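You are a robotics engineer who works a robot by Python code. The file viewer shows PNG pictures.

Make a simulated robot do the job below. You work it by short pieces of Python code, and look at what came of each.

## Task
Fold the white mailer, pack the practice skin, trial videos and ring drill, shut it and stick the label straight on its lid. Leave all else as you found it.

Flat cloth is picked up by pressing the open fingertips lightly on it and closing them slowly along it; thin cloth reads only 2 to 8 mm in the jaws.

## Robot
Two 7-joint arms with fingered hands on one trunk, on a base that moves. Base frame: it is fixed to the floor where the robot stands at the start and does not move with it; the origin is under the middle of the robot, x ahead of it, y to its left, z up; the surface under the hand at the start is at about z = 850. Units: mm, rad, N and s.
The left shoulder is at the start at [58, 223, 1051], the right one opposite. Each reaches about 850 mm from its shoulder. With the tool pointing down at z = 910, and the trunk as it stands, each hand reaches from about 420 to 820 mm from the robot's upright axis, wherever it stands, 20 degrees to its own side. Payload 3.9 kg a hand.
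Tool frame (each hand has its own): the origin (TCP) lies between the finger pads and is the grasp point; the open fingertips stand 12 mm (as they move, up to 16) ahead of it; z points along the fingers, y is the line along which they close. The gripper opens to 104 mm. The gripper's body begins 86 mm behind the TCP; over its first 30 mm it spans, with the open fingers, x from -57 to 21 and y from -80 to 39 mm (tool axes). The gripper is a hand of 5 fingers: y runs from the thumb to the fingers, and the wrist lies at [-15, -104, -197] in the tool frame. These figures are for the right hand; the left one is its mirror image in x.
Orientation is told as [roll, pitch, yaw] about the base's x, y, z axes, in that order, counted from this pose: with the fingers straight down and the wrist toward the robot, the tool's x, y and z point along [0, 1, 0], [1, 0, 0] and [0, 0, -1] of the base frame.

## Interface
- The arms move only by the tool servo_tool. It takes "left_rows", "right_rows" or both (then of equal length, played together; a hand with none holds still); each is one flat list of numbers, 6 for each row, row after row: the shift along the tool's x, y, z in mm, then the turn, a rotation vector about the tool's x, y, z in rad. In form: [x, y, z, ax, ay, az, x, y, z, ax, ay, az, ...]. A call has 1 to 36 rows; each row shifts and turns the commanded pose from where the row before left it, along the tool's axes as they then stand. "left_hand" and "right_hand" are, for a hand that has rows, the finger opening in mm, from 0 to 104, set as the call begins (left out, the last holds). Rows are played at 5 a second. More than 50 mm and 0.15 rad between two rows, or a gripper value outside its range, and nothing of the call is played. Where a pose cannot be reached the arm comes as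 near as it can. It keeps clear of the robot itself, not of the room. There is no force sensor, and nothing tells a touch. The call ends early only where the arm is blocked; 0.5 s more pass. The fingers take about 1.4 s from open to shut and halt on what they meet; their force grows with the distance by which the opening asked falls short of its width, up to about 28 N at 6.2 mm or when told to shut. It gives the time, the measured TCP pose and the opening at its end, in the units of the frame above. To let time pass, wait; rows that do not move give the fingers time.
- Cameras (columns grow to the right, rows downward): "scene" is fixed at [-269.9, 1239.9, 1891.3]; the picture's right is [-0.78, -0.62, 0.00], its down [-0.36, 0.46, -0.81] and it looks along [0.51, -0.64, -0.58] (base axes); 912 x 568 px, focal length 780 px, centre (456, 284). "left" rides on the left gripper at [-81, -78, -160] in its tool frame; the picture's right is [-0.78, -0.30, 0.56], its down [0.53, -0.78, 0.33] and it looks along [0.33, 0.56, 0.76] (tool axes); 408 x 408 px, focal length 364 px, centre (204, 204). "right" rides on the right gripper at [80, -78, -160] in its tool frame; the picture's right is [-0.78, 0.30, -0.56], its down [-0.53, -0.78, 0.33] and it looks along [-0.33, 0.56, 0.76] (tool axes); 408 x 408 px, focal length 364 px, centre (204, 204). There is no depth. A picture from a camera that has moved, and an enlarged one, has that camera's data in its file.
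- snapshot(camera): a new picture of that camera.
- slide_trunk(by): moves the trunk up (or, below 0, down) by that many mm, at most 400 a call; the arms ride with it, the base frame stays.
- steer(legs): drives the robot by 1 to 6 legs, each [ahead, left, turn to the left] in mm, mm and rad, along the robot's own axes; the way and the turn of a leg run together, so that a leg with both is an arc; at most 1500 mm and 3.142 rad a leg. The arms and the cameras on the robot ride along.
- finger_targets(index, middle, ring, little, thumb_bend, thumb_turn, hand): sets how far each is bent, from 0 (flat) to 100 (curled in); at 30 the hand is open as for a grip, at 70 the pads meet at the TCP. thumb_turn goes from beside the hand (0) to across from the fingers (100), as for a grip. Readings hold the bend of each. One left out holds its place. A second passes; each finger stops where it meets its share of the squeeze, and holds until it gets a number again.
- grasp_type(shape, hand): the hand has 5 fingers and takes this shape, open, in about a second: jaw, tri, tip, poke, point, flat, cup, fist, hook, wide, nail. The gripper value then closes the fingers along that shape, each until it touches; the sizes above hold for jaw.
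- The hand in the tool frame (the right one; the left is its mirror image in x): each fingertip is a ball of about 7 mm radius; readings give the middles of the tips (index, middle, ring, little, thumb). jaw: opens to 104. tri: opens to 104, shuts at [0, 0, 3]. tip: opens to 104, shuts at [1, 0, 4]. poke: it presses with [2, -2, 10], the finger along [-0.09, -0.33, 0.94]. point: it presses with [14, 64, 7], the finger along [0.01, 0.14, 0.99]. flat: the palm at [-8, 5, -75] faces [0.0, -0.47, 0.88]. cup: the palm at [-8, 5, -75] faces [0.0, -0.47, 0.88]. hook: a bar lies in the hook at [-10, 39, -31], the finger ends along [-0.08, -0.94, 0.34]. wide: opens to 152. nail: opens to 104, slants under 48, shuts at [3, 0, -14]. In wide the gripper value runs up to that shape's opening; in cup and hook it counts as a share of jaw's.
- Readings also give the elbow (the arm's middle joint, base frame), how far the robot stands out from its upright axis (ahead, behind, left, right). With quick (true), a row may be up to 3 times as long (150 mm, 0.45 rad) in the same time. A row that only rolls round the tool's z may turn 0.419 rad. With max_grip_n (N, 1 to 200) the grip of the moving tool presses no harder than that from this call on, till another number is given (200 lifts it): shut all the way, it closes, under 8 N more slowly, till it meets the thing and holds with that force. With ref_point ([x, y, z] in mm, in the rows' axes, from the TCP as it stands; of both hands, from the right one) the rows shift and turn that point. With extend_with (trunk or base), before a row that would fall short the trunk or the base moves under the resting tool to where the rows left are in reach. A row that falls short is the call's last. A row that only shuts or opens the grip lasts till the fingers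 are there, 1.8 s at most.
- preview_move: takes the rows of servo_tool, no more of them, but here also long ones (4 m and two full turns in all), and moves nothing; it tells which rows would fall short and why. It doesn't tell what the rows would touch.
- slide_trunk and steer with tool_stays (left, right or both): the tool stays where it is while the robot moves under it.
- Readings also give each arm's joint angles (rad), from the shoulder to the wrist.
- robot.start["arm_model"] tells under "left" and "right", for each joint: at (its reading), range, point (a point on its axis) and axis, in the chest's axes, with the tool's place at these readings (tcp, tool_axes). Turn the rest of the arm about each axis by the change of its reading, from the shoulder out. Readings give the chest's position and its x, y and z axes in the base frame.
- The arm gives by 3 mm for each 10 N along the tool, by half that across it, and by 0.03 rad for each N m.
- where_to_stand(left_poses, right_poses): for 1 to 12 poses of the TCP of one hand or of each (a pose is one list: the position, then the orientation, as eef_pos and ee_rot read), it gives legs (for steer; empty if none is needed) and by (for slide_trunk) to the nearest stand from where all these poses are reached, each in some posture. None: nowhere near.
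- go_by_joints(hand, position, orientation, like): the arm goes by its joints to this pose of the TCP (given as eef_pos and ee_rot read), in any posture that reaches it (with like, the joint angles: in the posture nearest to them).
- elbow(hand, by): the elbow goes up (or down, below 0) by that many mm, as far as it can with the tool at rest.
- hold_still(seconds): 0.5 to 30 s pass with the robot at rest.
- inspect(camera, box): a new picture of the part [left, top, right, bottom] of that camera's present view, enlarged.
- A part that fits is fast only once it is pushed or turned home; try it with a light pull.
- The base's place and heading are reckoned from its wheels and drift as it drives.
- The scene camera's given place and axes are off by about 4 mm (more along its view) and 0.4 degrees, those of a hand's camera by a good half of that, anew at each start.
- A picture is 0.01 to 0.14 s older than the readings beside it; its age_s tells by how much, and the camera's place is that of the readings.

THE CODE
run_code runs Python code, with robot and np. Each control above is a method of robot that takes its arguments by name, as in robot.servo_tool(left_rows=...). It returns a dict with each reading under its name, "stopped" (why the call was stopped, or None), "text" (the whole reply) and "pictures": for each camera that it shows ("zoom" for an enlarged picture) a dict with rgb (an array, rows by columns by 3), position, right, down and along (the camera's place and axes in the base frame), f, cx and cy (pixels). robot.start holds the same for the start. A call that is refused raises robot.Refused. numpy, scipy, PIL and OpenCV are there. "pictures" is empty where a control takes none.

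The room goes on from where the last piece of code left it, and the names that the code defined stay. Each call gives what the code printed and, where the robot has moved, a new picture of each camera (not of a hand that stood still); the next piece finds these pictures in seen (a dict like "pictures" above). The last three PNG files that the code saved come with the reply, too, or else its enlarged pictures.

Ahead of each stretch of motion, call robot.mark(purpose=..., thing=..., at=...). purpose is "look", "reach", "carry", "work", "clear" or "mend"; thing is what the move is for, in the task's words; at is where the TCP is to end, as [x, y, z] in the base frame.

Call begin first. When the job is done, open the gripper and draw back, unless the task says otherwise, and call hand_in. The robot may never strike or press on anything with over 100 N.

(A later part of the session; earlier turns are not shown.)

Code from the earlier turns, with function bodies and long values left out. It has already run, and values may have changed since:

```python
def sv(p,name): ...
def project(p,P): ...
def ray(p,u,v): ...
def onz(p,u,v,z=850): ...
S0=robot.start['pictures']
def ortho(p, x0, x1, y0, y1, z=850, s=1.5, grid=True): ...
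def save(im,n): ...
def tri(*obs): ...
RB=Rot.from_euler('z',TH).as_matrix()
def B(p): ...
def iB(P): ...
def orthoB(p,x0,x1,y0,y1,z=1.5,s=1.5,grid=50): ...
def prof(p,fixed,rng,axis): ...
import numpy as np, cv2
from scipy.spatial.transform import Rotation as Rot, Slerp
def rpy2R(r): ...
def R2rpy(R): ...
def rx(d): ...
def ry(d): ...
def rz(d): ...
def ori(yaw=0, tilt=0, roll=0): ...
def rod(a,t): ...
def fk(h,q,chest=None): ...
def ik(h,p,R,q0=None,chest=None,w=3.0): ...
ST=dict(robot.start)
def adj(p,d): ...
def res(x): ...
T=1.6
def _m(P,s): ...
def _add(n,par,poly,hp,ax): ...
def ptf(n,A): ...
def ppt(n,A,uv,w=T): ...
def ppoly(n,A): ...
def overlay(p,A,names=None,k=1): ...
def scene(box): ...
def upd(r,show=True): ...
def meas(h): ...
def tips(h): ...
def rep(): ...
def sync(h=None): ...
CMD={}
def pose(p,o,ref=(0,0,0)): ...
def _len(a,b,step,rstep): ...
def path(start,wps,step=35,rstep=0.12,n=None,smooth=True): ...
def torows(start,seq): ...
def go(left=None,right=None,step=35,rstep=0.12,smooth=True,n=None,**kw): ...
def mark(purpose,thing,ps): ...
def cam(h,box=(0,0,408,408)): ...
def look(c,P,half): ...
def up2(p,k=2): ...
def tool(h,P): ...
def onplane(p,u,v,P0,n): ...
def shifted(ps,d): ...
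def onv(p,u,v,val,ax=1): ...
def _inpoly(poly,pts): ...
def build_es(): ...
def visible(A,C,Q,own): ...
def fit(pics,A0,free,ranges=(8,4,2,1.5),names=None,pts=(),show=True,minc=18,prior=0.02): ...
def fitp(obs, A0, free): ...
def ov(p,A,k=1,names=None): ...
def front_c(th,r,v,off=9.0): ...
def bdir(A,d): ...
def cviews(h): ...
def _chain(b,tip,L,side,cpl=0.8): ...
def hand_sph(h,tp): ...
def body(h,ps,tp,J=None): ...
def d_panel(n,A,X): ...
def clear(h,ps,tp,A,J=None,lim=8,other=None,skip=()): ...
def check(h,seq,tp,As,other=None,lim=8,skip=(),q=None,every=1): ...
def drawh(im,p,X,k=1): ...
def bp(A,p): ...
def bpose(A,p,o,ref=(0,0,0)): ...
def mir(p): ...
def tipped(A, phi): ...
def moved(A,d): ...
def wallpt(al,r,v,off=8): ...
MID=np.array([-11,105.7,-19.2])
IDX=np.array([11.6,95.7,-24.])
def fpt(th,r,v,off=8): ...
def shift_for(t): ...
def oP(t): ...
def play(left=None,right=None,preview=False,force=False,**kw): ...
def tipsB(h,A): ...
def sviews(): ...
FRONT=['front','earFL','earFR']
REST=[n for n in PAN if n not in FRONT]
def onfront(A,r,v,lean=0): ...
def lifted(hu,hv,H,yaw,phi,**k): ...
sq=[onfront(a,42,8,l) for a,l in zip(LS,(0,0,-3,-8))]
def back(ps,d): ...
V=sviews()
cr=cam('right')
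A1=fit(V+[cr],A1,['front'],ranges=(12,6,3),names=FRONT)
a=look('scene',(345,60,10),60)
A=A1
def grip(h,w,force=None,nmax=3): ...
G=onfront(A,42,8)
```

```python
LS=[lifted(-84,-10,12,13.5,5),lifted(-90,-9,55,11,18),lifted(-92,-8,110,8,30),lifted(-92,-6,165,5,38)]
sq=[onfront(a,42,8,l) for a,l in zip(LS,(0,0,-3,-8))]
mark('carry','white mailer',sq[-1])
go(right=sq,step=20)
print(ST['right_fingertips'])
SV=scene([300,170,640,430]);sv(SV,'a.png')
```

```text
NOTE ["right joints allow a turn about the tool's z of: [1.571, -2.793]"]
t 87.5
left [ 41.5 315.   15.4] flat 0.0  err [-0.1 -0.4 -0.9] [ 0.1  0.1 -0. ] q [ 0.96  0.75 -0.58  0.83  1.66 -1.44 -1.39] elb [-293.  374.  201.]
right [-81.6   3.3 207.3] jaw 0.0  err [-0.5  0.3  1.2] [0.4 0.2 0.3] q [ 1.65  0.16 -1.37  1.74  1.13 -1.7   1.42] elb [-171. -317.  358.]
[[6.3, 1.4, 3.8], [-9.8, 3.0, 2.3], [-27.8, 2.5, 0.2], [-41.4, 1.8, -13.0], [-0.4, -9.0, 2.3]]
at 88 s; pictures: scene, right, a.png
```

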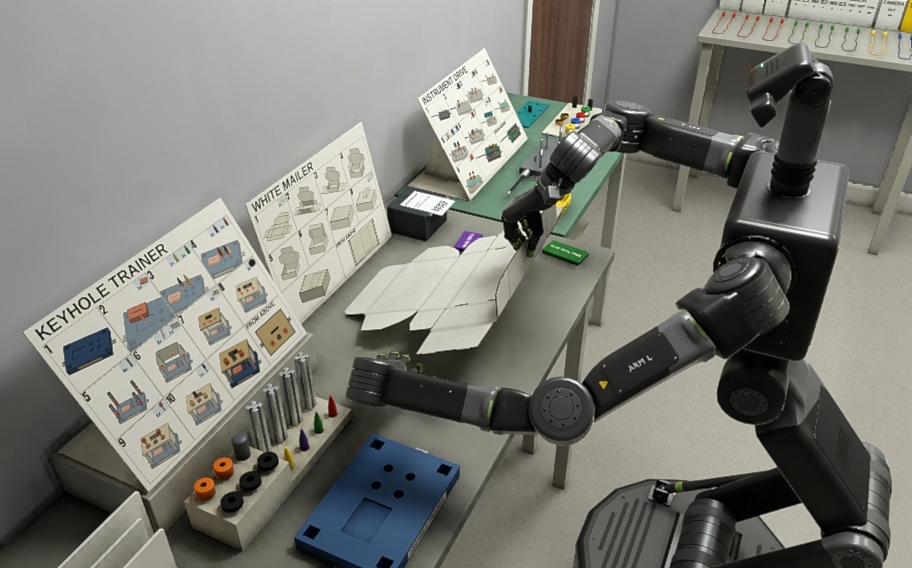

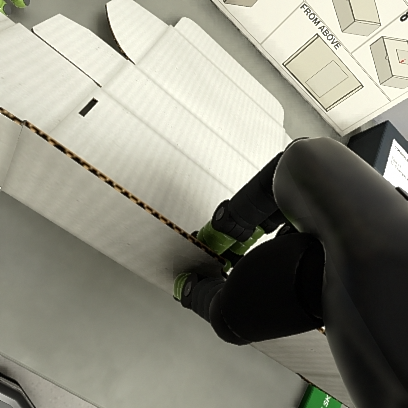

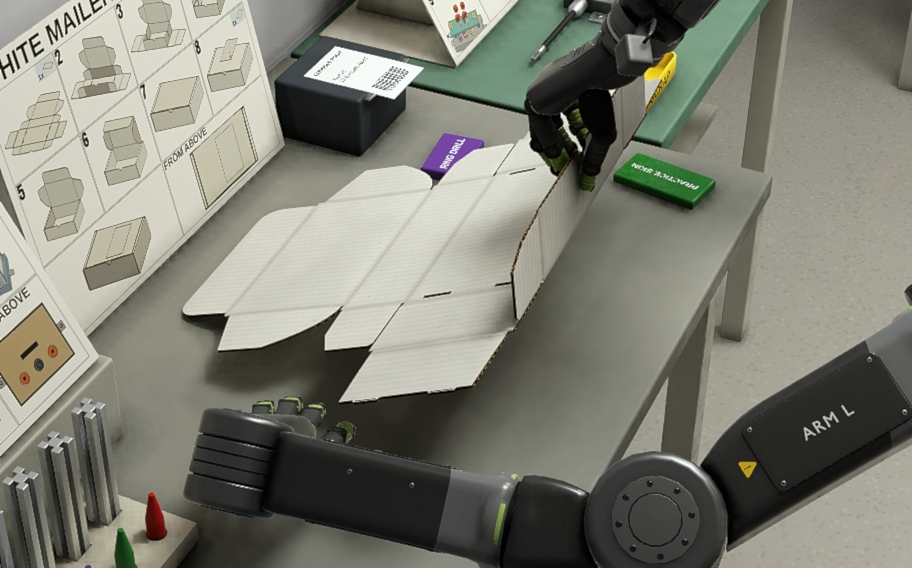

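```python
obs=[(SV,'innerL',(65.5,262.5),(340,402)),(SV,'innerL',(-65.5,262.5),(473,384)),(SV,'flapL',(254,166),(219,349)),(SV,'flapL',(205,166),(263,346)),(SV,'lid',(282,105),(226,315)),(SV,'earBL',(124.5,180),(326,349)),(SV,'sideL',(72.5,187),(368,350)),(SV,'sideL',(-72.5,187),(506,333)),(SV,'flapR',(254,-166),(377,167)),(SV,'lid',(282,-105),(318,207)),(SV,'bottom',(-38,109),(491,288)),(SV,'bottom',(38,109),(437,295))]
Al=fitp(obs,lifted(-92,-6,165,5,26,back=3,lid=3),['du','dv','dw','yaw','pitch','roll'])
cr=cam('right')
Al=fit([SV,scene([330,230,520,360]),cr],Al,['du','dv','dw','yaw','pitch','roll','back','lid','tuck','sideL','front'],ranges=(8,4,2,1.5),prior=0.05)
for n,q in(('bottom',(-71.5,0)),('bottom',(71.5,103)),('lid',(142,103)),('lid',(212,103)),('flapL',(205,166)),('lid',(282,103)),('tuck',(349,0)),('earBL',(124,180))): print(n,q,ppt(n,Al,q).round())
save(ov(SV,Al),'a.png')
```

```text
{'du': -11.3, 'dv': -23.8, 'dw': 115.6, 'yaw': 1.6, 'pitch': 26.8, 'roll': -0.8} [-2.1  0.3 -7.2  1.2  1.5 -0.4 -1.2  0.6  2.3 -1.5 -0.7  2.2  0.6  1.3
 -0.4 -2.1 -9.2  4.7  5.3 -4.9 12.6 -3.  -1.7  1.5]
{'du': -22.4, 'dv': -4.4, 'dw': 132.6, 'yaw': 2.6, 'pitch': 25.4, 'roll': -0.2, 'back': 1.9, 'lid': 1.9, 'tuck': 0.1, 'sideL': 0.2, 'front': 70.1} n 1219 inl 998 med 0.39
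bottom (-71.5, 0) [-86.  -7. 165.]
bottom (71.5, 103) [ 38. 101. 103.]
lid (142, 103) [103. 104.  75.]
lid (212, 103) [168. 107.  49.]
flapL (205, 166) [158. 170.  51.]
lid (282, 103) [233. 110.  23.]
tuck (349, 0) [300.  10.  -1.]
earBL (124, 180) [ 82. 181.  82.]
at 88 s; pictures: a.png
```

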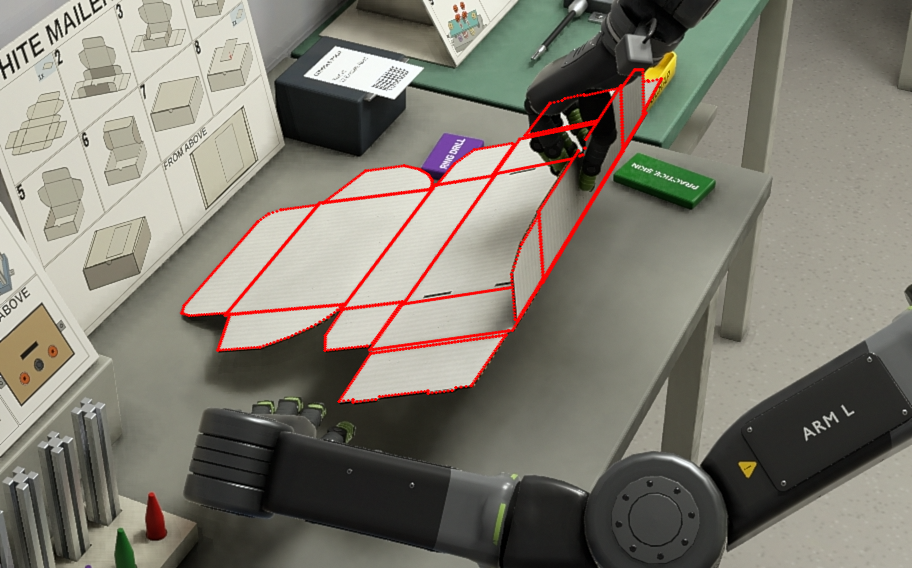

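```python
THF=np.array([40.2,56,-47.])
Af=dict(du=-62,dv=-3,yaw=3,front=67,dw=0.6)
def lidpt(th,dl,u,v,off=9): return ppt('lid',{'back':th,'lid':dl,'dw':0.6},(u,v),T/2-off)
Lin=bpose(Af,(172,92,24),(-72,14,0),mir(THF));Lpre=bpose(Af,(138,198,27),(-70,13,0),mir(THF))
print('insert');check('left',path(CMD['left'],[Lpre,Lin],n=7),'flat',Al,lim=5)
for o in((15,-5,0),(25,-5,0),(25,0,0),(35,0,0),(25,-10,0)):
    Rb=bpose(Af,(60,62,8),o,MID);print(o)
    check('right',[Rb],'flat',dict(Af,back=113,lid=15),lim=8)
Rb=bpose(Af,(60,62,8),(22,-5,0),MID);XR=body('right',Rb,'flat',ik('right',*Rb)[2])
ths=[15,25,38,50,62,75,88,100,113]
def Lfold(A_,t): 
    dl=np.interp(t,[15,60],[6,14])
    return bpose(A_,lidpt(t,dl,np.interp(t,[15,60],[175,210]),88),(np.interp(t,[15,75],[-72,-88]),np.interp(t,[15,75],[14,8]),0),mir(THF)),dict(A_,back=t,lid=dl)
sq=[Lfold(Af,t) for t in ths]
check('left',[s[0] for s in sq],'flat',[s[1] for s in sq],other=XR,lim=5);
```

```text
insert
0  [ 1.   0.7 -0.7  0.7  1.7 -1.4 -1.5] elb [-274.  359.  201.] 
1  [ 1.   0.6 -0.7  0.6  1.7 -1.4 -1.5] elb [-257.  337.  199.] 
2  [ 1.1  0.5 -0.6  0.5  1.7 -1.3 -1.6] elb [-243.  316.  200.] mid-table:3
3  [ 1.1  0.5 -0.6  0.4  1.6 -1.3 -1.6] elb [-228.  295.  206.] idx-table:4 mid-table:2 ring-table:4
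4  [ 1.1  0.4 -0.6  0.3  1.6 -1.3 -1.7] elb [-214.  272.  215.] cam-innerL:4 idx-table:3 mid-table:1 ring-table:3
5 IKERR 2 [ 1.2  0.3 -0.5  0.2  1.6 -1.3 -1.7] elb [-203.  251.  224.] lit-flapL:2 cam-innerL:-14 arm-innerL:-12 idx-table:3 mid-table:1 ring-table:3
6 IKERR 4 [ 1.2  0.3 -0.5  0.2  1.5 -1.3 -1.7] elb [-198.  233.  226.] ring-flapL:-0 lit-flapL:-6 palm-flapL:-10 cam-innerL:-20 arm-innerL:-19 idx-table:3 mid-table:1 ring-table:3
(15, -5, 0)
0  [ 1.3  0.1 -1.7  1.7  0.7 -1.4  1.4] elb [-185. -303.  236.] idx-bottom:4 mid-bottom:-1 ring-bottom:3 mid-back:-0 ring-back:-0 lit-back:7 wrist-tuck:1 arm-tuck:4 idx-table:5 mid-table:0 ring-table:5
(25, -5, 0)
0  [ 1.3  0.2 -1.6  1.8  0.7 -1.3  1.2] elb [-191. -334.  229.] idx-bottom:4 mid-bottom:-1 ring-bottom:3 mid-back:-0 ring-back:-4 lit-back:-1 wrist-tuck:-9 arm-tuck:-3 idx-table:5 mid-table:0 ring-table:5
(25, 0, 0)
0  [ 1.2  0.2 -1.6  1.8  0.6 -1.3  1.2] elb [-200. -342.  210.] idx-bottom:3 mid-bottom:-1 ring-bottom:3 mid-back:-0 ring-back:-4 lit-back:1 idx-table:5 mid-table:0 ring-table:4
(35, 0, 0)
0  [ 1.2  0.3 -1.6  1.8  0.6 -1.1  1. ] elb [-208. -370.  207.] idx-bottom:3 mid-bottom:-1 ring-bottom:3 mid-back:-0 ring-back:-7 lit-back:-7 wrist-tuck:-2 arm-tuck:4 idx-table:5 mid-table:0 ring-table:4
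(25, -10, 0)
0  [ 1.3  0.2 -1.6  1.7  0.9 -1.3  1.1] elb [-185. -325.  246.] idx-bottom:5 mid-bottom:-1 ring-bottom:4 mid-back:-0 ring-back:-5 lit-back:-4 palm-lid:8 wrist-lid:-5 wrist-tuck:-32 arm-tuck:-26 idx-table:6 mid-table:0 ring-table:5
0 IKERR 4 [ 1.2  0.2 -0.6  0.2  1.6 -1.2 -1.7] elb [-197.  231.  227.] idx-lid:1 thumb-lid:-3 idx-flapL:-9 mid-flapL:-4 ring-flapL:1 lit-flapL:3 thumb-flapL:-14 palm-flapL:-16 idx-table:2 mid-table:0 ring-table:2
1 IKERR 6 [ 1.2  0.2 -0.6  0.1  1.5 -1.3 -1.7] elb [-192.  230.  241.] thumb-lid:-2 idx-flapL:-4 thumb-flapL:-16 palm-flapL:-16
2 IKERR 3 [ 1.3  0.2 -0.6  0.2  1.5 -1.4 -1.6] elb [-188.  231.  257.] thumb-lid:-1 thumb-flapL:-12 palm-flapL:-11
3  [ 1.3  0.3 -0.7  0.4  1.6 -1.4 -1.5] elb [-198.  259.  245.] thumb-lid:-0 thumb-flapL:-5 palm-flapL:0
4  [ 1.2  0.5 -0.9  0.7  1.7 -1.4 -1.4] elb [-212.  292.  243.] thumb-lid:-0 thumb-flapL:2
5  [ 1.2  0.6 -1.   0.9  1.8 -1.4 -1.3] elb [-226.  321.  245.] thumb-lid:-0 thumb-flapL:5
6  [ 1.2  0.7 -1.   1.1  1.9 -1.4 -1.2] elb [-250.  352.  239.] thumb-lid:-0
7  [ 1.1  0.8 -1.   1.3  1.9 -1.3 -1.1] elb [-271.  374.  233.] thumb-lid:-0
8  [ 1.1  0.8 -1.   1.4  1.9 -1.3 -1.1] elb [-293.  392.  225.] thumb-lid:-0
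at 88 s; pictures: none, as the robot has not moved
```

```python
Af=dict(du=-66,dv=-3,yaw=3,front=67,dw=0.6)
Lin=bpose(Af,(216,128,14),(-62,12,0),mir(IDX));Lpre=bpose(Af,(185,186,16),(-64,11,0),mir(IDX))
print('insert');check('left',path(CMD['left'],[Lpre,Lin],n=6),'flat',Al,lim=5)
def touch(h,ps,tp,A_,names,d,lo=-40,hi=40):
    # shift the pose along d (toward the panels) until it first touches them
    X=body(h,ps,tp);d=np.array(d,float)
    for s in np.arange(lo,hi,0.5):
        Y=X.copy();Y[:,:3]+=d*s
        if min(d_panel(n,A_,Y).min() for n in names)<=0: return shifted(ps,d*s),s
    return None,None
def Lfold(A_,t):
    a=dict(A_,back=t,lid=np.interp(t,[15,60],[8,15]),flapL=np.interp(t,[15,60],[10,16]));R,tt=ptf('lid',a)
    p=R@np.array([np.interp(t,[15,60],[216,232]),128,-5])+tt
    ps=pose(p,(A_['yaw']+np.interp(t,[15,45,80],[-62,-72,-86]),np.interp(t,[15,75],[12,5]),0),mir(IDX))
    X=body('left',ps,'flat');X=X[X[:,4]!=4]
    for s in np.arange(-40,40,0.5):
        Y=X.copy();Y[:,:3]+=R[:,2]*s
        if min(d_panel(n,a,Y).min() for n in('lid','flapL'))<=0: break
    return shifted(ps,R[:,2]*s),a
for o in((12,-3,0),(12,0,0),(5,-3,0)):
    Rb=bpose(Af,(60,80,8),o,MID);print(o);check('right',[Rb],'flat',dict(Af,back=113,lid=15),lim=12)
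Rb=bpose(Af,(60,80,8),(12,-3,0),MID);XR=body('right',Rb,'flat',ik('right',*Rb)[2])
sq=[Lfold(Af,t) for t in ths]
check('left',[s[0] for s in sq],'flat',[s[1] for s in sq],other=XR,lim=5);
```

```text
insert
0  [ 1.   0.7 -0.6  0.8  1.7 -1.4 -1.4] elb [-284.  368.  199.] 
1  [ 1.   0.7 -0.6  0.7  1.7 -1.3 -1.4] elb [-278.  357.  192.] 
2  [ 0.9  0.6 -0.6  0.7  1.7 -1.3 -1.4] elb [-274.  347.  185.] 
3  [ 1.   0.6 -0.6  0.7  1.6 -1.2 -1.4] elb [-266.  335.  183.] mid-table:4
4  [ 1.   0.6 -0.6  0.7  1.6 -1.2 -1.3] elb [-259.  323.  181.] mid-table:3
5  [ 1.   0.5 -0.6  0.7  1.6 -1.2 -1.3] elb [-252.  311.  179.] cam-innerL:-8 mid-table:4
(12, -3, 0)
0  [ 1.3  0.  -1.7  1.7  0.6 -1.4  1.5] elb [-187. -276.  231.] idx-bottom:4 mid-bottom:-1 ring-bottom:3 idx-back:11 mid-back:-0 ring-back:1 lit-back:10 arm-tuck:9 idx-sideL:12 idx-table:5 mid-table:0 ring-table:5
(12, 0, 0)
0  [ 1.2  0.  -1.7  1.7  0.5 -1.4  1.5] elb [-191. -279.  219.] idx-bottom:3 mid-bottom:-1 ring-bottom:3 thumb-front:8 idx-back:12 mid-back:-0 ring-back:1 lit-back:12 idx-sideL:11 idx-table:5 mid-table:0 ring-table:4
(5, -3, 0)
0  [ 1.3 -0.  -1.7  1.6  0.7 -1.5  1.6] elb [-187. -252.  235.] idx-bottom:4 mid-bottom:-1 ring-bottom:3 idx-back:9 mid-back:-0 ring-back:3 arm-tuck:8 idx-earBL:12 idx-sideL:10 idx-table:5 mid-table:0 ring-table:5
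0  [ 1.   0.5 -0.6  0.7  1.6 -1.2 -1.3] elb [-252.  314.  183.] idx-flapL:-0 thumb-flapL:-7
1  [ 1.1  0.5 -0.6  0.7  1.6 -1.3 -1.3] elb [-244.  319.  201.] idx-flapL:-0 thumb-flapL:-6
2  [ 1.1  0.6 -0.7  0.8  1.7 -1.3 -1.2] elb [-246.  337.  222.] idx-flapL:-0 thumb-flapL:2
3  [ 1.2  0.7 -0.9  0.9  1.8 -1.4 -1.2] elb [-256.  361.  241.] idx-flapL:-0
4  [ 1.2  0.8 -1.   1.1  1.9 -1.4 -1.1] elb [-272.  385.  258.] idx-flapL:-0
5  [ 1.3  0.9 -1.   1.2  1.9 -1.4 -1.2] elb [-284.  401.  271.] idx-flapL:-0
6  [ 1.2  1.  -1.1  1.4  2.  -1.4 -1.1] elb [-308.  421.  273.] idx-flapL:-0 thumb-flapL:0
7  [ 1.2  1.1 -1.   1.5  2.  -1.3 -1.1] elb [-335.  438.  270.] idx-flapL:-0 thumb-flapL:1
8  [ 1.   1.1 -1.   1.7  2.  -1.3 -1.1] elb [-363.  452.  265.] idx-flapL:-0 thumb-flapL:5
at 88 s; pictures: none, as the robot has not moved
```

```python
Lin=bpose(Af,(222,136,15),(-71,12,0),mir(IDX));Lpre=bpose(Af,(198,192,17),(-69,11,0),mir(IDX))
# where the wall sits in the hand now
Gnow=onfront(Al,42,8);Rrel=Gnow[1].T@CMD['right'][1];prel=Gnow[1].T@(CMD['right'][0]-Gnow[0]);print(prel.round(1),Rot.from_matrix(Rrel).as_rotvec(degrees=True).round(1))
def held(a):
    g=onfront(a,42,8);return (g[0]+g[1]@prel,g[1]@Rrel)
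LS=[lifted(-104,-7,120,2.8,15,front=69),lifted(-122,-7,65,3,5,front=68),lifted(-133,-7,22,3,-2.5,front=68),lifted(-137,-7,2,3,-6,front=68)]
print('insert');check('left',path(CMD['left'],[Lpre,Lin],n=5),'flat',Al,lim=5)
check('left',[Lin]*4,'flat',LS,lim=6);check('right',[held(a) for a in LS],'jaw0',LS,lim=6,skip=('front',))
mark('reach','white mailer lid',Lin)
go(left=[Lpre,Lin],n=6)
print(tipsB('left',Af));sv(scene([300,230,520,400]),'a.png')
```

```text
[ 1.8  1.9 -0.5] [ 1.9 -0.  -2.3]
insert
0  [ 1.   0.7 -0.7  0.6  1.7 -1.4 -1.5] elb [-263.  352.  210.] 
1  [ 1.1  0.5 -0.6  0.3  1.7 -1.4 -1.7] elb [-232.  317.  224.] 
2 IKERR 7 [ 1.2  0.4 -0.6  0.1  1.6 -1.4 -1.7] elb [-214.  293.  237.] wrist-cones:-0
3 IKERR 13 [ 1.2  0.4 -0.6  0.1  1.6 -1.3 -1.7] elb [-209.  280.  238.] mid-table:5 wrist-cones:-6
4 IKERR 15 [ 1.2  0.4 -0.6  0.1  1.6 -1.3 -1.7] elb [-204.  266.  237.] mid-table:5 wrist-cones:-0
0 IKERR 15 [ 1.2  0.4 -0.6  0.1  1.6 -1.3 -1.7] elb [-204.  266.  237.] mid-table:5 wrist-cones:-0
1 IKERR 15 [ 1.2  0.4 -0.6  0.1  1.6 -1.3 -1.7] elb [-204.  266.  237.] idx-flapL:3 mid-flapL:5 mid-table:5 wrist-cones:-0
2 IKERR 15 [ 1.2  0.4 -0.6  0.1  1.6 -1.3 -1.7] elb [-204.  266.  237.] idx-flapL:-4 mid-flapL:1 ring-flapL:5 mid-table:5 wrist-cones:-0
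3 IKERR 15 [ 1.2  0.4 -0.6  0.1  1.6 -1.3 -1.7] elb [-204.  266.  237.] idx-flapL:-6 mid-flapL:0 ring-flapL:6 thumb-flapL:3 mid-table:5 wrist-cones:-0
0  [ 1.9  0.2 -1.7  2.   1.  -1.5  1.8] elb [-181. -315.  416.] 
1  [ 1.8  0.1 -1.9  2.1  0.7 -1.6  2.1] elb [-173. -283.  384.] 
2  [ 1.6 -0.  -2.   2.1  0.4 -1.8  2.2] elb [-171. -264.  319.] 
3  [ 0.4  0.1 -1.3  2.1 -0.6 -1.7  1. ] elb [-367. -295.   35.] 
PREVIEW: left hand would fall short: row 3, 4, 5 (row 3: joint 4 at its end (1 is at the shoulder); short by 6.0 mm and 0.0 rad; the last pose is in reach with the trunk moved by -150.0 mm; with extend_with the robot looks for a place from which the rows are in reach)

Traceback (most recent call last):
  File "code65", line 11, in <module>
    go(left=[Lpre,Lin],n=6)
    ~~^^^^^^^^^^^^^^^^^^^^^
  File "code51", line 11, in play
    if not preview: raise RuntimeError('not in reach; nothing moved')
                    ^^^^^^^^^^^^^^^^^^^^^^^^^^^^^^^^^^^^^^^^^^^^^^^^^
RuntimeError: not in reach; nothing moved
at 88 s; pictures: scene
```

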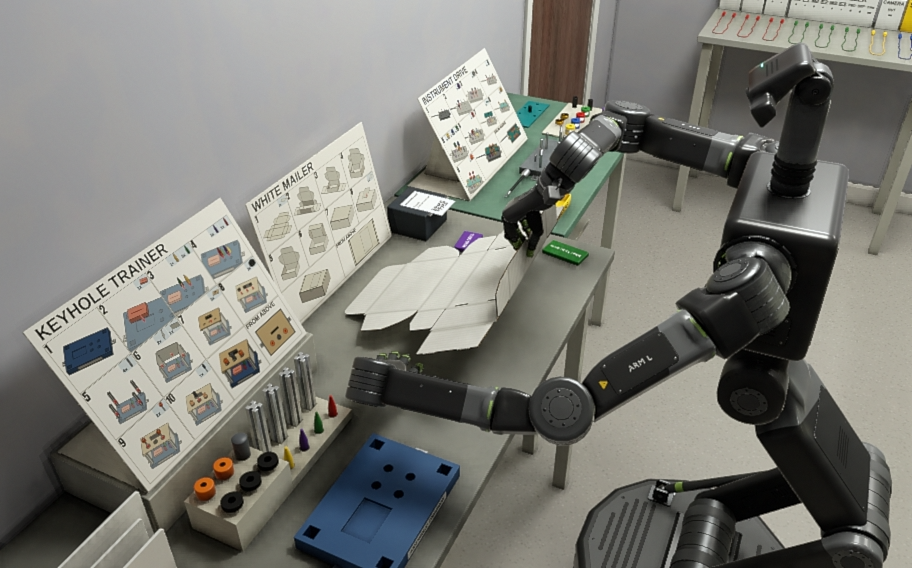

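```python
Lin=bpose(Af,(214,143,15),(-62,11,0),mir(IDX));Lpre=bpose(Af,(186,192,18),(-65,10,0),mir(IDX))
print('insert');check('left',path(CMD['left'],[Lpre,Lin],n=5),'flat',Al,lim=12)
Lup=bpose(Af,(218,132,24),(-62,12,0),mir(IDX))
check('left',[Lin,Lin,Lin,Lup],'flat',LS,lim=12)
play(left=path(CMD['left'],[Lpre,Lin],n=5),preview=True)
```

```text
insert
0  [ 1.   0.7 -0.7  0.7  1.7 -1.4 -1.4] elb [-279.  364.  201.] 
1  [ 1.   0.7 -0.7  0.7  1.7 -1.3 -1.4] elb [-270.  351.  196.] mid-table:10
2  [ 1.   0.6 -0.6  0.6  1.7 -1.3 -1.4] elb [-263.  339.  193.] idx-table:9 mid-table:6 ring-table:9
3  [ 1.   0.6 -0.6  0.6  1.6 -1.2 -1.4] elb [-257.  328.  189.] idx-table:7 mid-table:4 ring-table:7
4  [ 1.   0.5 -0.6  0.7  1.6 -1.2 -1.3] elb [-253.  317.  185.] cam-innerL:1 idx-table:7 mid-table:4 ring-table:7
0  [ 1.   0.5 -0.6  0.7  1.6 -1.2 -1.3] elb [-253.  317.  184.] cam-innerL:6 idx-table:7 mid-table:4 ring-table:7
1  [ 1.   0.5 -0.6  0.7  1.6 -1.2 -1.3] elb [-253.  316.  184.] idx-flapL:7 mid-flapL:9 idx-table:7 mid-table:4 ring-table:7
2  [ 1.   0.5 -0.6  0.7  1.6 -1.2 -1.3] elb [-253.  316.  183.] idx-flapL:-2 mid-flapL:4 ring-flapL:10 idx-table:7 mid-table:4 ring-table:7
3  [ 1.   0.5 -0.6  0.7  1.6 -1.2 -1.3] elb [-251.  313.  183.] idx-flapL:-8 mid-flapL:-8 ring-flapL:-3 thumb-flapL:3
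PREVIEW: every row is in reach
at 88 s; pictures: scene
```

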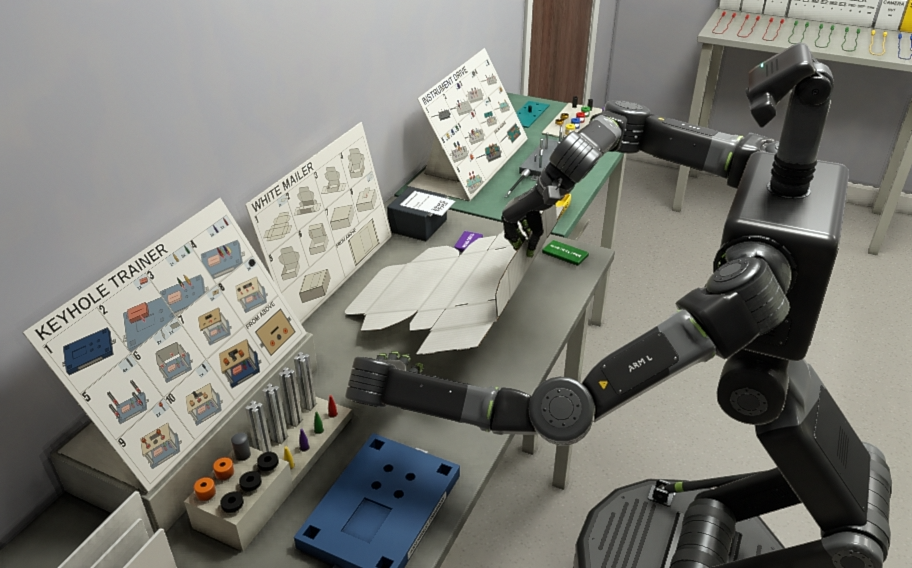

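```python
LS[-1]=lifted(-137,-7,2.5,3,-5,front=68)
Lup=bpose(Af,(218,134,17),(-62,12,0),mir(IDX))
mark('carry','white mailer',held(LS[-1]))
sL=path(CMD['left'],[Lpre,Lin],n=5);sR=path(CMD['right'],[held(a) for a in LS],n=11)
play(left=sL+[Lin]*5+path(Lin,[Lup],n=4),right=[CMD['right']]*4+sR)
print(tipsB('left',Af),ST['right_fingertips']);SV=scene([320,220,620,430]);sv(SV,'a.png')
```

```text
NOTE ["left joints allow a turn about the tool's z of: [0.175, -2.967]", "right joints allow a turn about the tool's z of: [0.175, -2.793]"]
t 91.1
left [107.6 220.9 -27.1] flat 0.0  err [-1.4 -3.2 -0.7] [ 0.3  0.2 -0.2] q [ 0.99  0.52 -0.62  0.66  1.6  -1.17 -1.32] elb [-256.  308.  191.]
right [-153.4    2.1   41.5] jaw 0.0  err [ 1.8  0.2 -0.6] [0.2 0.1 0. ] q [ 1.37  0.03 -2.    2.1   0.21 -1.89  2.03] elb [-181. -278.  259.]
[[216, 130, 16], [242, 130, 14], [257, 149, 17], [266, 181, 23], [171, 154, 31]] [[6.9, 3.4, 4.8], [-10.3, 2.8, 2.8], [-27.3, -0.4, -1.4], [-41.8, -0.2, -12.6], [2.0, -8.6, 1.9]]
at 91 s; pictures: scene, right, left, a.png
```

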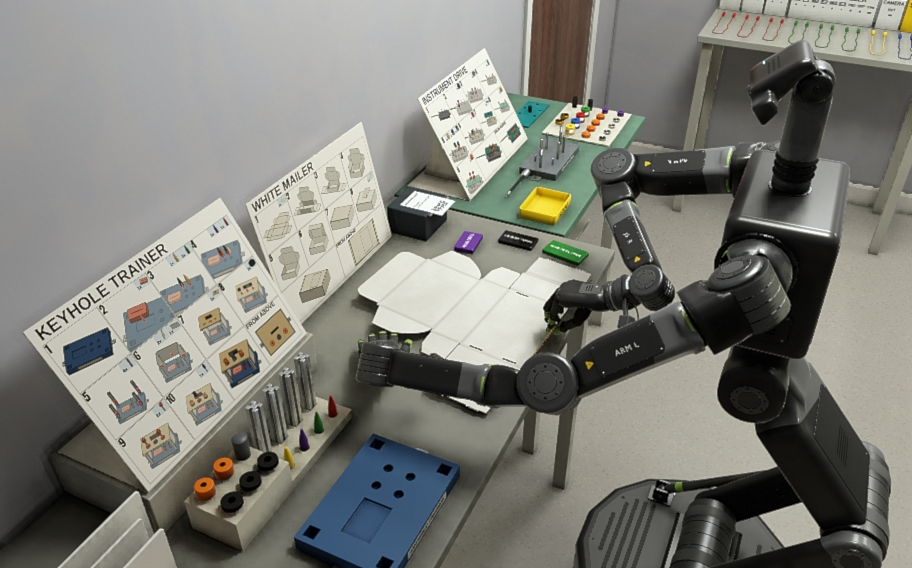

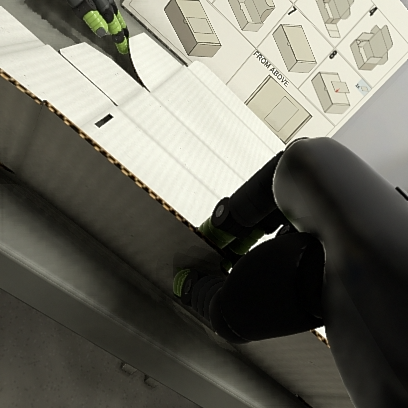

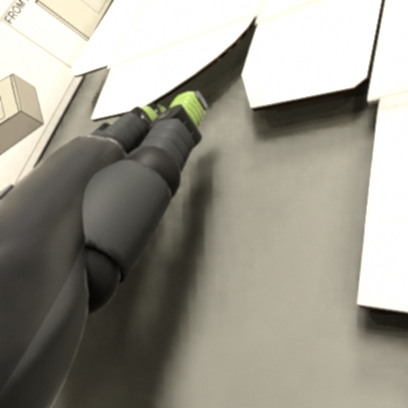

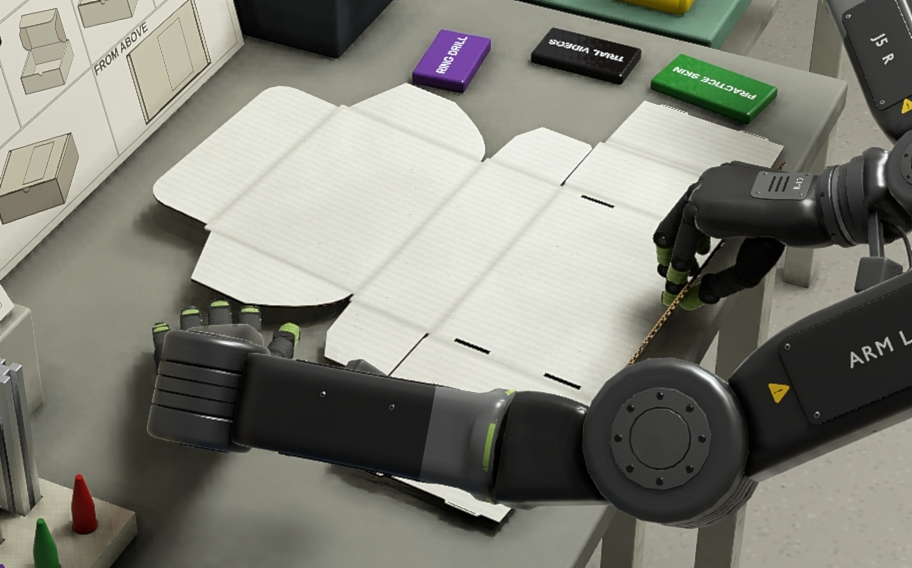

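```python
obs=[(SV,'flapL',(254,166),(192,278)),(SV,'flapL',(205,166),(243,302)),(SV,'lid',(282,105),(206,228)),(SV,'earBL',(124.5,180),(326,357)),(SV,'flapR',(254,-166),(408,84)),(SV,'lid',(282,-105),(349,107)),(SV,'bottom',(-38,109),(562,381)),(SV,'bottom',(38,109),(472,346)),(SV,'bottom',(38,-109),(597,201)),(SV,'innerR',(65.5,-262.5),(646,102)),(SV,'innerL',(-65.5,262.5),(500,519))]
Al=fitp(obs,lifted(-137,-7,2.5,-6,-3,front=68),['du','dv','yaw','pitch','roll'])
cr=cam('right');cl=cam('left')
Al=fit([SV,scene([330,230,520,360]),cr,cl],Al,['du','dv','dw','yaw','pitch','roll','back','lid','flapL','front'],ranges=(10,6,3,1.5),prior=0.1)
for n,q in(('bottom',(-71.5,116)),('bottom',(-71.5,-116)),('bottom',(71.5,103)),('lid',(142,103)),('flapL',(205,166)),('flapL',(254,166)),('flapR',(254,-166)),('tuck',(349,0)),('innerL',(65,262)),('innerR',(65,-262)),('innerR',(-65,-262))): print(n,q,ppt(n,Al,q).round())
print(tips('left').round())
save(ov(SV,Al),'a.png');a=look('right',tips('left')[0],40);b=look('scene',tips('left')[1],25);save(up2(a),'b.png');sv(b,'c.png')
```

```text
{'du': -66.4, 'dv': -10.5, 'yaw': -4.2, 'pitch': -3.5, 'roll': 1.5} [-0.1  1.9  1.5  1.1  0.7 -0.1 -0.7 -3.4 -0.1  0.3 -3.6 -0.9  0.6  0.2
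  0.6 -2.   1.8 -0.8  0.9  1.3 -1.6  1.9]
{'du': -65.9, 'dv': -9.6, 'dw': 5.2, 'yaw': -3.9, 'pitch': -2.0, 'roll': 1.3, 'back': 2.0, 'lid': 1.0, 'flapL': 2.8, 'front': 67.5} n 1047 inl 929 med 0.35
bottom (-71.5, 116) [-129.  111.    7.]
bottom (-71.5, -116) [-145. -121.    2.]
bottom (71.5, 103) [12. 88. 12.]
lid (142, 103) [82. 83. 16.]
flapL (205, 166) [149. 142.  26.]
flapL (254, 166) [198. 138.  31.]
flapR (254, -166) [ 176. -193.   20.]
tuck (349, 0) [281. -34.  32.]
innerL (65, 262) [ 16. 247.  15.]
innerR (65, -262) [ -19. -275.    3.]
innerR (-65, -262) [-148. -267.   -2.]
[[143. 138.  16.]
 [169. 140.  14.]
 [183. 159.  17.]
 [190. 192.  23.]
 [ 97. 160.  31.]]
at 91 s; pictures: a.png, b.png, c.png
```

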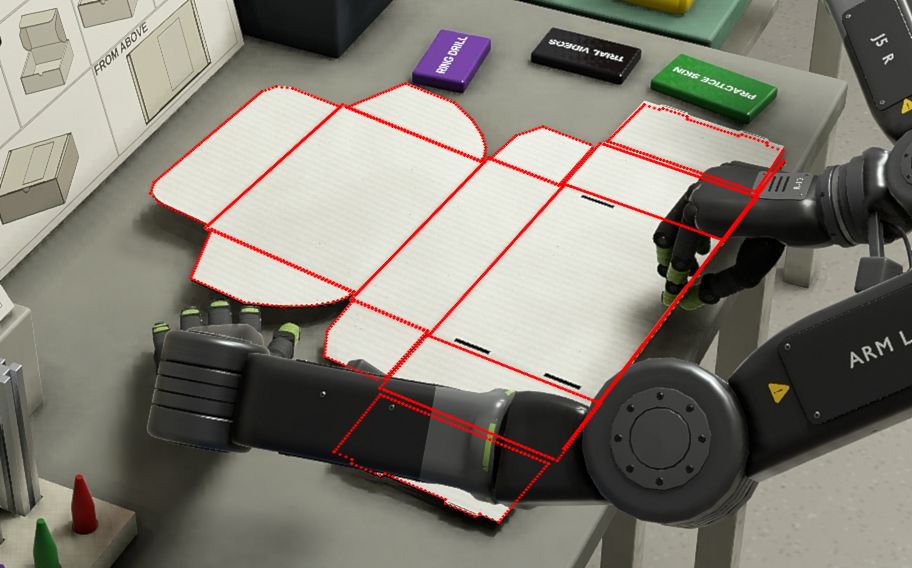

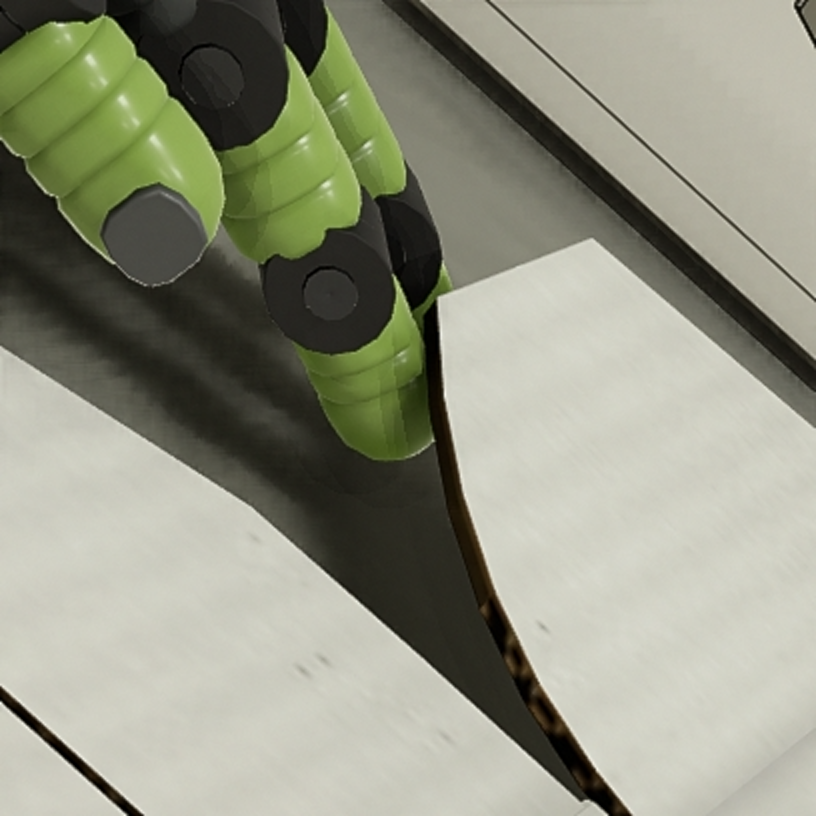

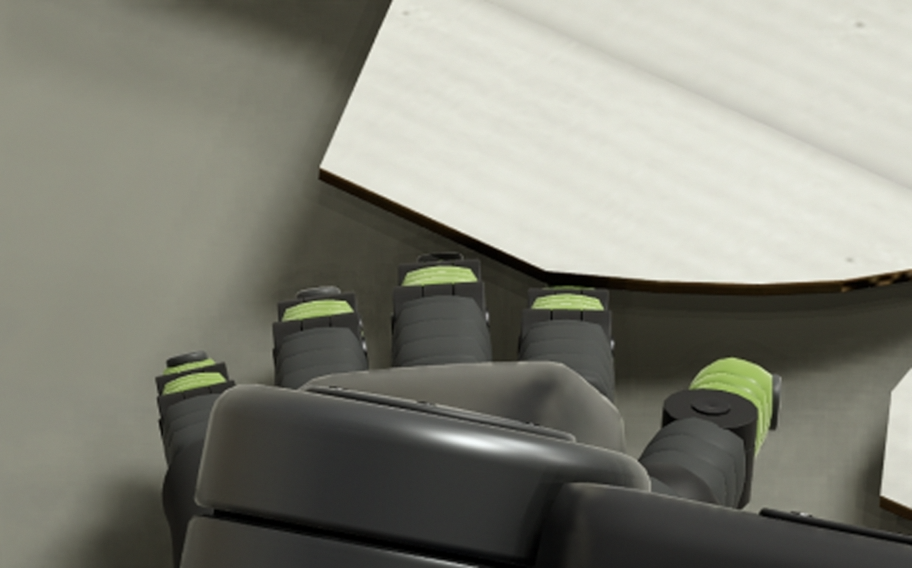

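```python
def rot_about(ps,c,R):
    c=B(c);Rw=RB@R@RB.T;return (c+Rw@(ps[0]-c),Rw@ps[1])
h0=ppt('bottom',Al,(-71.5,8),0)
R1=shifted(rot_about(CMD['right'],h0,ry(-7)),(0,0,3));R2=shifted(rot_about(R1,h0,rz(7)),(0,4,0))
L1=bpose(Af,(218,132,14),(-62,16,0),mir(IDX));L2=bpose(Af,(220,126,16),(-62,18,0),mir(IDX))
check('left',[L1,L2],'flat',lifted(-137,-3,5,3,-8),lim=12)
mark('mend','white mailer',R2)
play(right=path(CMD['right'],[R1],n=3)+path(R1,[R2],n=4),left=path(CMD['left'],[L1],n=3)+path(L1,[L2],n=4))
SV=scene([320,220,620,430]);cr=cam('right');cl=cam('left')
for p0 in(-4,-8):
    Al2=fit([SV,scene([330,230,520,360])],lifted(-137,-2,6,2,p0,front=68,back=2,lid=1,roll=1),['du','dv','dw','yaw','pitch','roll'],ranges=(20,10,6,3,1.5),prior=0.1)
save(ov(SV,Al2),'a.png');print(tips('left').round())
```

```text
0  [ 1.   0.5 -0.5  0.5  1.6 -1.2 -1.5] elb [-247.  299.  184.] idx-flapL:3 mid-flapL:10 thumb-flapL:7 idx-table:6 mid-table:4 ring-table:6
1  [ 1.   0.4 -0.5  0.5  1.6 -1.2 -1.5] elb [-245.  292.  181.] idx-flapL:1 mid-flapL:8 thumb-flapL:5 idx-table:8 mid-table:7 ring-table:8
NOTE ["left joints allow a turn about the tool's z of: [0.0, -2.967]", "right joints allow a turn about the tool's z of: [0.175, -2.793]"]
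t 93.1
left [111.9 211.2 -38. ] flat 96.0  err [-2.1 -0.8 -1.6] [ 0.4  0.2 -0.1] q [ 0.96  0.48 -0.55  0.59  1.68 -1.16 -1.45] elb [-252.  303.  178.]
right [-158.2    1.8   43.2] jaw 0.0  err [ 1.3 -1.2  0.7] [0.1 0.4 0. ] q [ 1.35  0.06 -2.08  2.15 -0.01 -1.88  1.98] elb [-183. -290.  248.]
{'du': -65.0, 'dv': -14.8, 'dw': 3.1, 'yaw': -4.1, 'pitch': -1.7, 'roll': 1.5} n 728 inl 643 med 0.35
{'du': -65.0, 'dv': -14.8, 'dw': 3.1, 'yaw': -4.1, 'pitch': -1.6, 'roll': 1.5} n 729 inl 644 med 0.35
[[145. 133.  14.]
 [170. 135.  12.]
 [185. 154.  16.]
 [191. 187.  19.]
 [ 98. 156.  25.]]
at 93 s; pictures: scene, right, left, a.png
```

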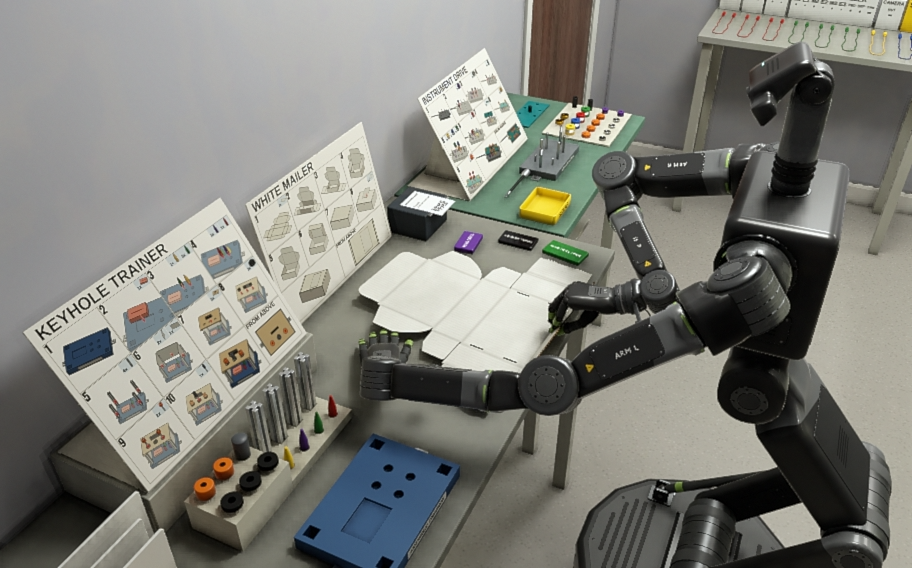

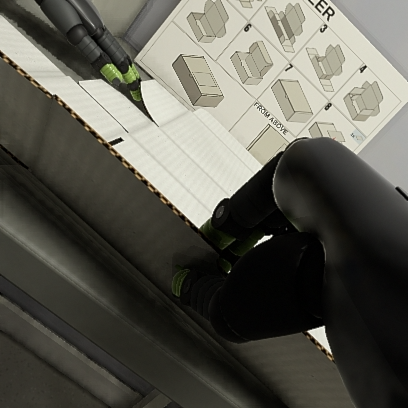

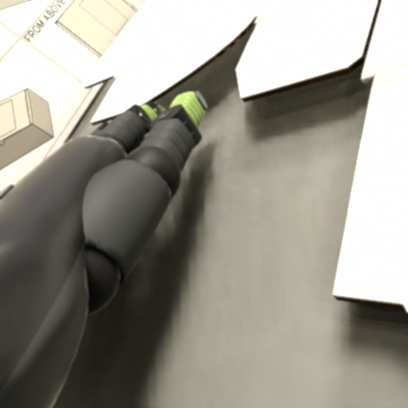

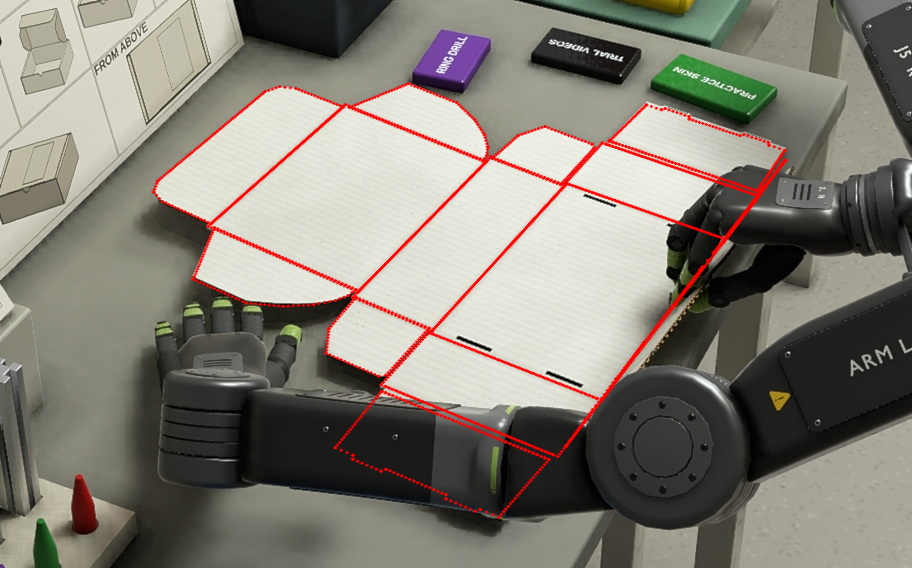

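```python
a=look('right',tips('left')[0]+[0,0,5],16);b=look('left',tips('left')[0]+[0,0,5],30)
save(np.hstack([up2(a,1.6),up2(b,1.6)]),'a.png');sv(look('scene',tips('left')[0],14),'b.png');sv(look('scene',(-80,-285,0),30),'c.png')
print(ST['right_fingertips'],ST['left_fingertips'])
```

```text
[[6.9, 3.4, 4.8], [-11.4, 2.1, 4.3], [-25.9, -1.0, -1.6], [-41.8, -0.2, -12.6], [2.7, -8.4, 3.6]] [[-11.9, 96.2, -24.2], [10.3, 105.9, -19.3], [33.2, 98.6, -25.0], [55.4, 76.1, -35.9], [-40.3, 57.5, -47.6]]
at 93 s; pictures: a.png, b.png, c.png
```

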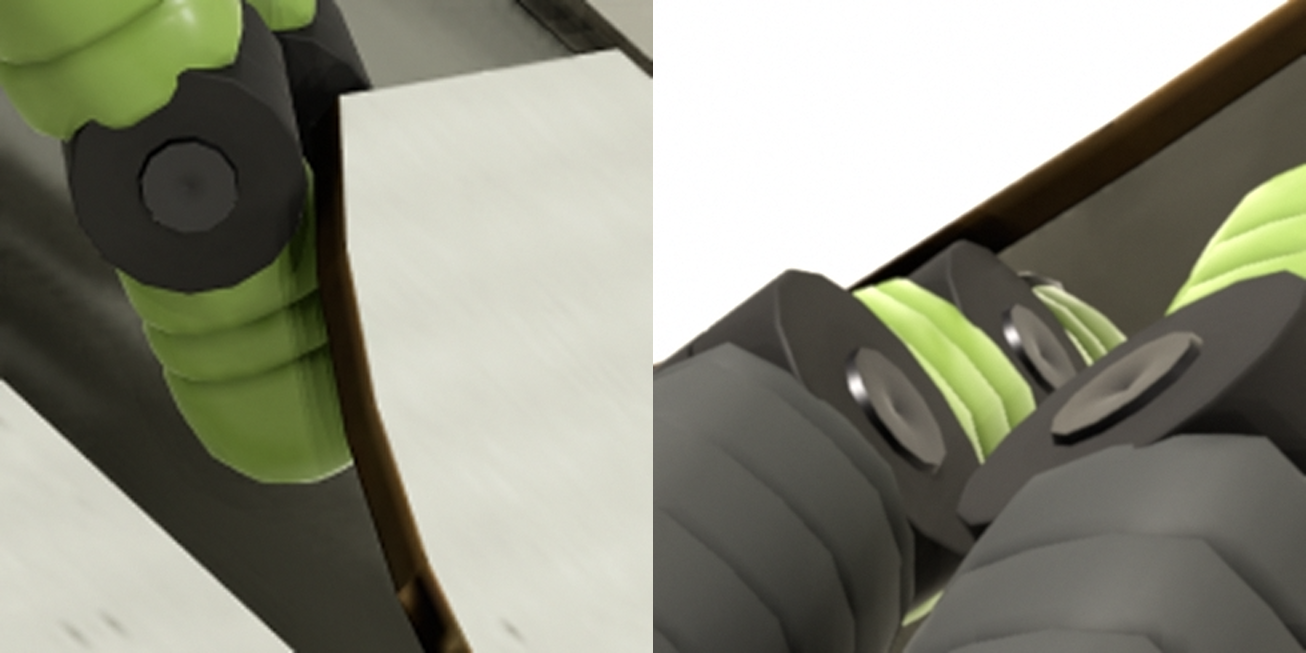

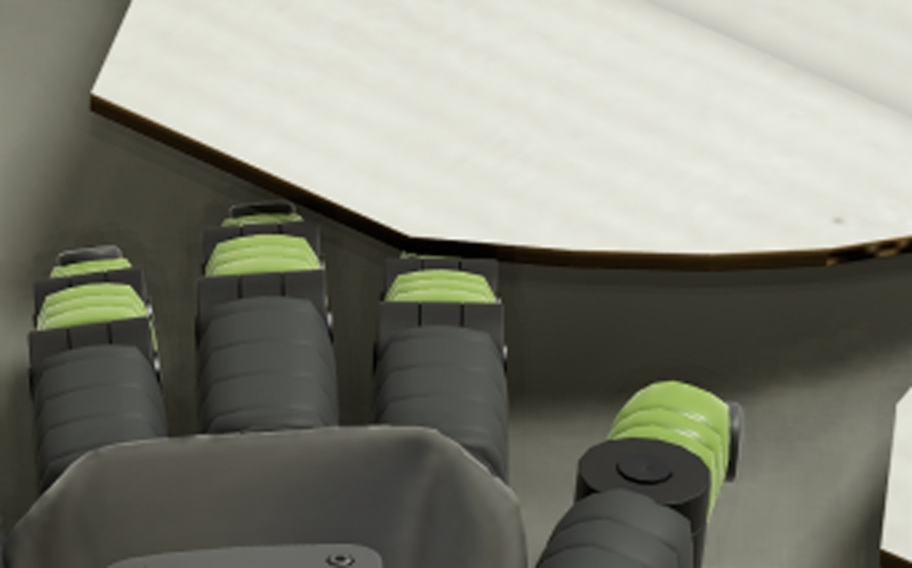

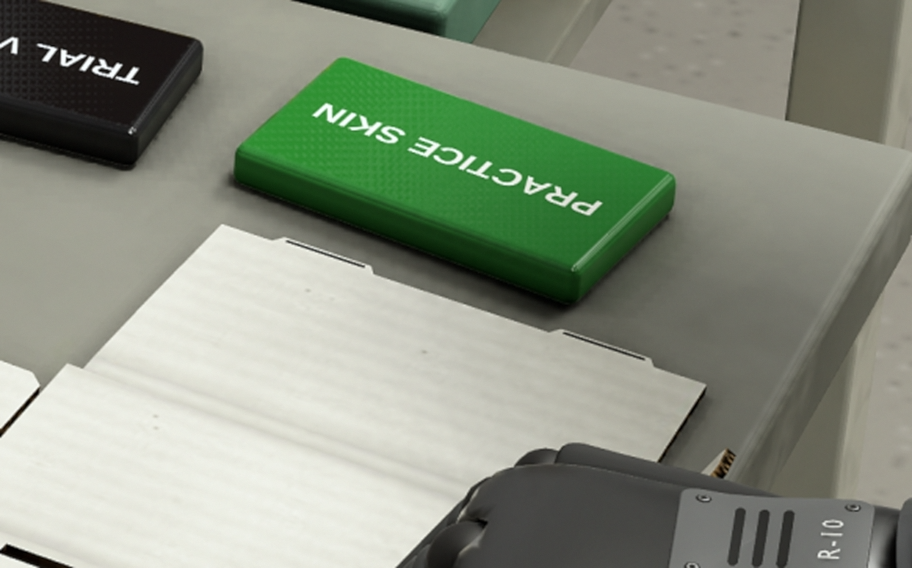

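```python
mark('clear','white mailer front wall',back(CMD['right'],60))
grip('right',40)
Pup=shifted(back(CMD['right'],45),(5,0,25))
go(right=[back(CMD['right'],35),pose((-130,20,115),(5,5,0))],step=30)
upd(robot.grasp_type(shape='flat',hand='right'),False)
SV=scene([320,220,620,430]);V=[SV,scene([330,230,520,360]),scene([450,235,610,345])]
Al=fit(V+[cam('right')],Al2,['du','dv','dw','yaw','pitch','roll','front'],ranges=(8,5,3,1.5),prior=0.1)
for n,q in(('bottom',(-71.5,116)),('bottom',(-71.5,-116)),('bottom',(71.5,103)),('flapL',(205,166)),('innerR',(65,-262))): print(n,q,ppt(n,Al,q).round())
save(ov(SV,Al),'a.png');print(tips('left').round())
```

```text
grip right 39.6 t 94.6 [[6.3, 26.5, 4.7], [-10.9, 27.3, 3.7], [-26.3, 27.3, -0.2], [-42.7, 29.0, -11.9], [-0.3, -28.7, 3.5]]
NOTE ["right joints allow a turn about the tool's z of: [1.396, -4.363]"]
t 96.3
left [112.3 211.2 -38.2] flat 0.0  err [-1.7 -0.8 -1.8] [ 0.4  0.2 -0.1] q [ 0.96  0.48 -0.55  0.59  1.68 -1.16 -1.45] elb [-252.  303.  178.]
right [-129.2   19.3  114.5] jaw 39.6  err [ 0.8 -0.7 -0.5] [0.2 0.3 0.4] q [ 1.39  0.1  -1.51  2.    0.66 -1.8   1.66] elb [-177. -301.  271.]
{'du': -61.9, 'dv': -14.8, 'dw': 4.5, 'yaw': -7.1, 'pitch': 2.9, 'roll': -0.1, 'front': 55.1} n 1099 inl 942 med 0.45
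bottom (-71.5, 116) [-118.  109.    9.]
bottom (-71.5, -116) [-147. -121.   10.]
bottom (71.5, 103) [22. 79.  2.]
flapL (205, 166) [162. 125.   1.]
innerR (65, -262) [ -30. -283.    3.]
[[145. 132.  14.]
 [170. 135.  12.]
 [185. 154.  16.]
 [191. 187.  19.]
 [ 98. 156.  25.]]
at 97 s; pictures: scene, right, a.png
```

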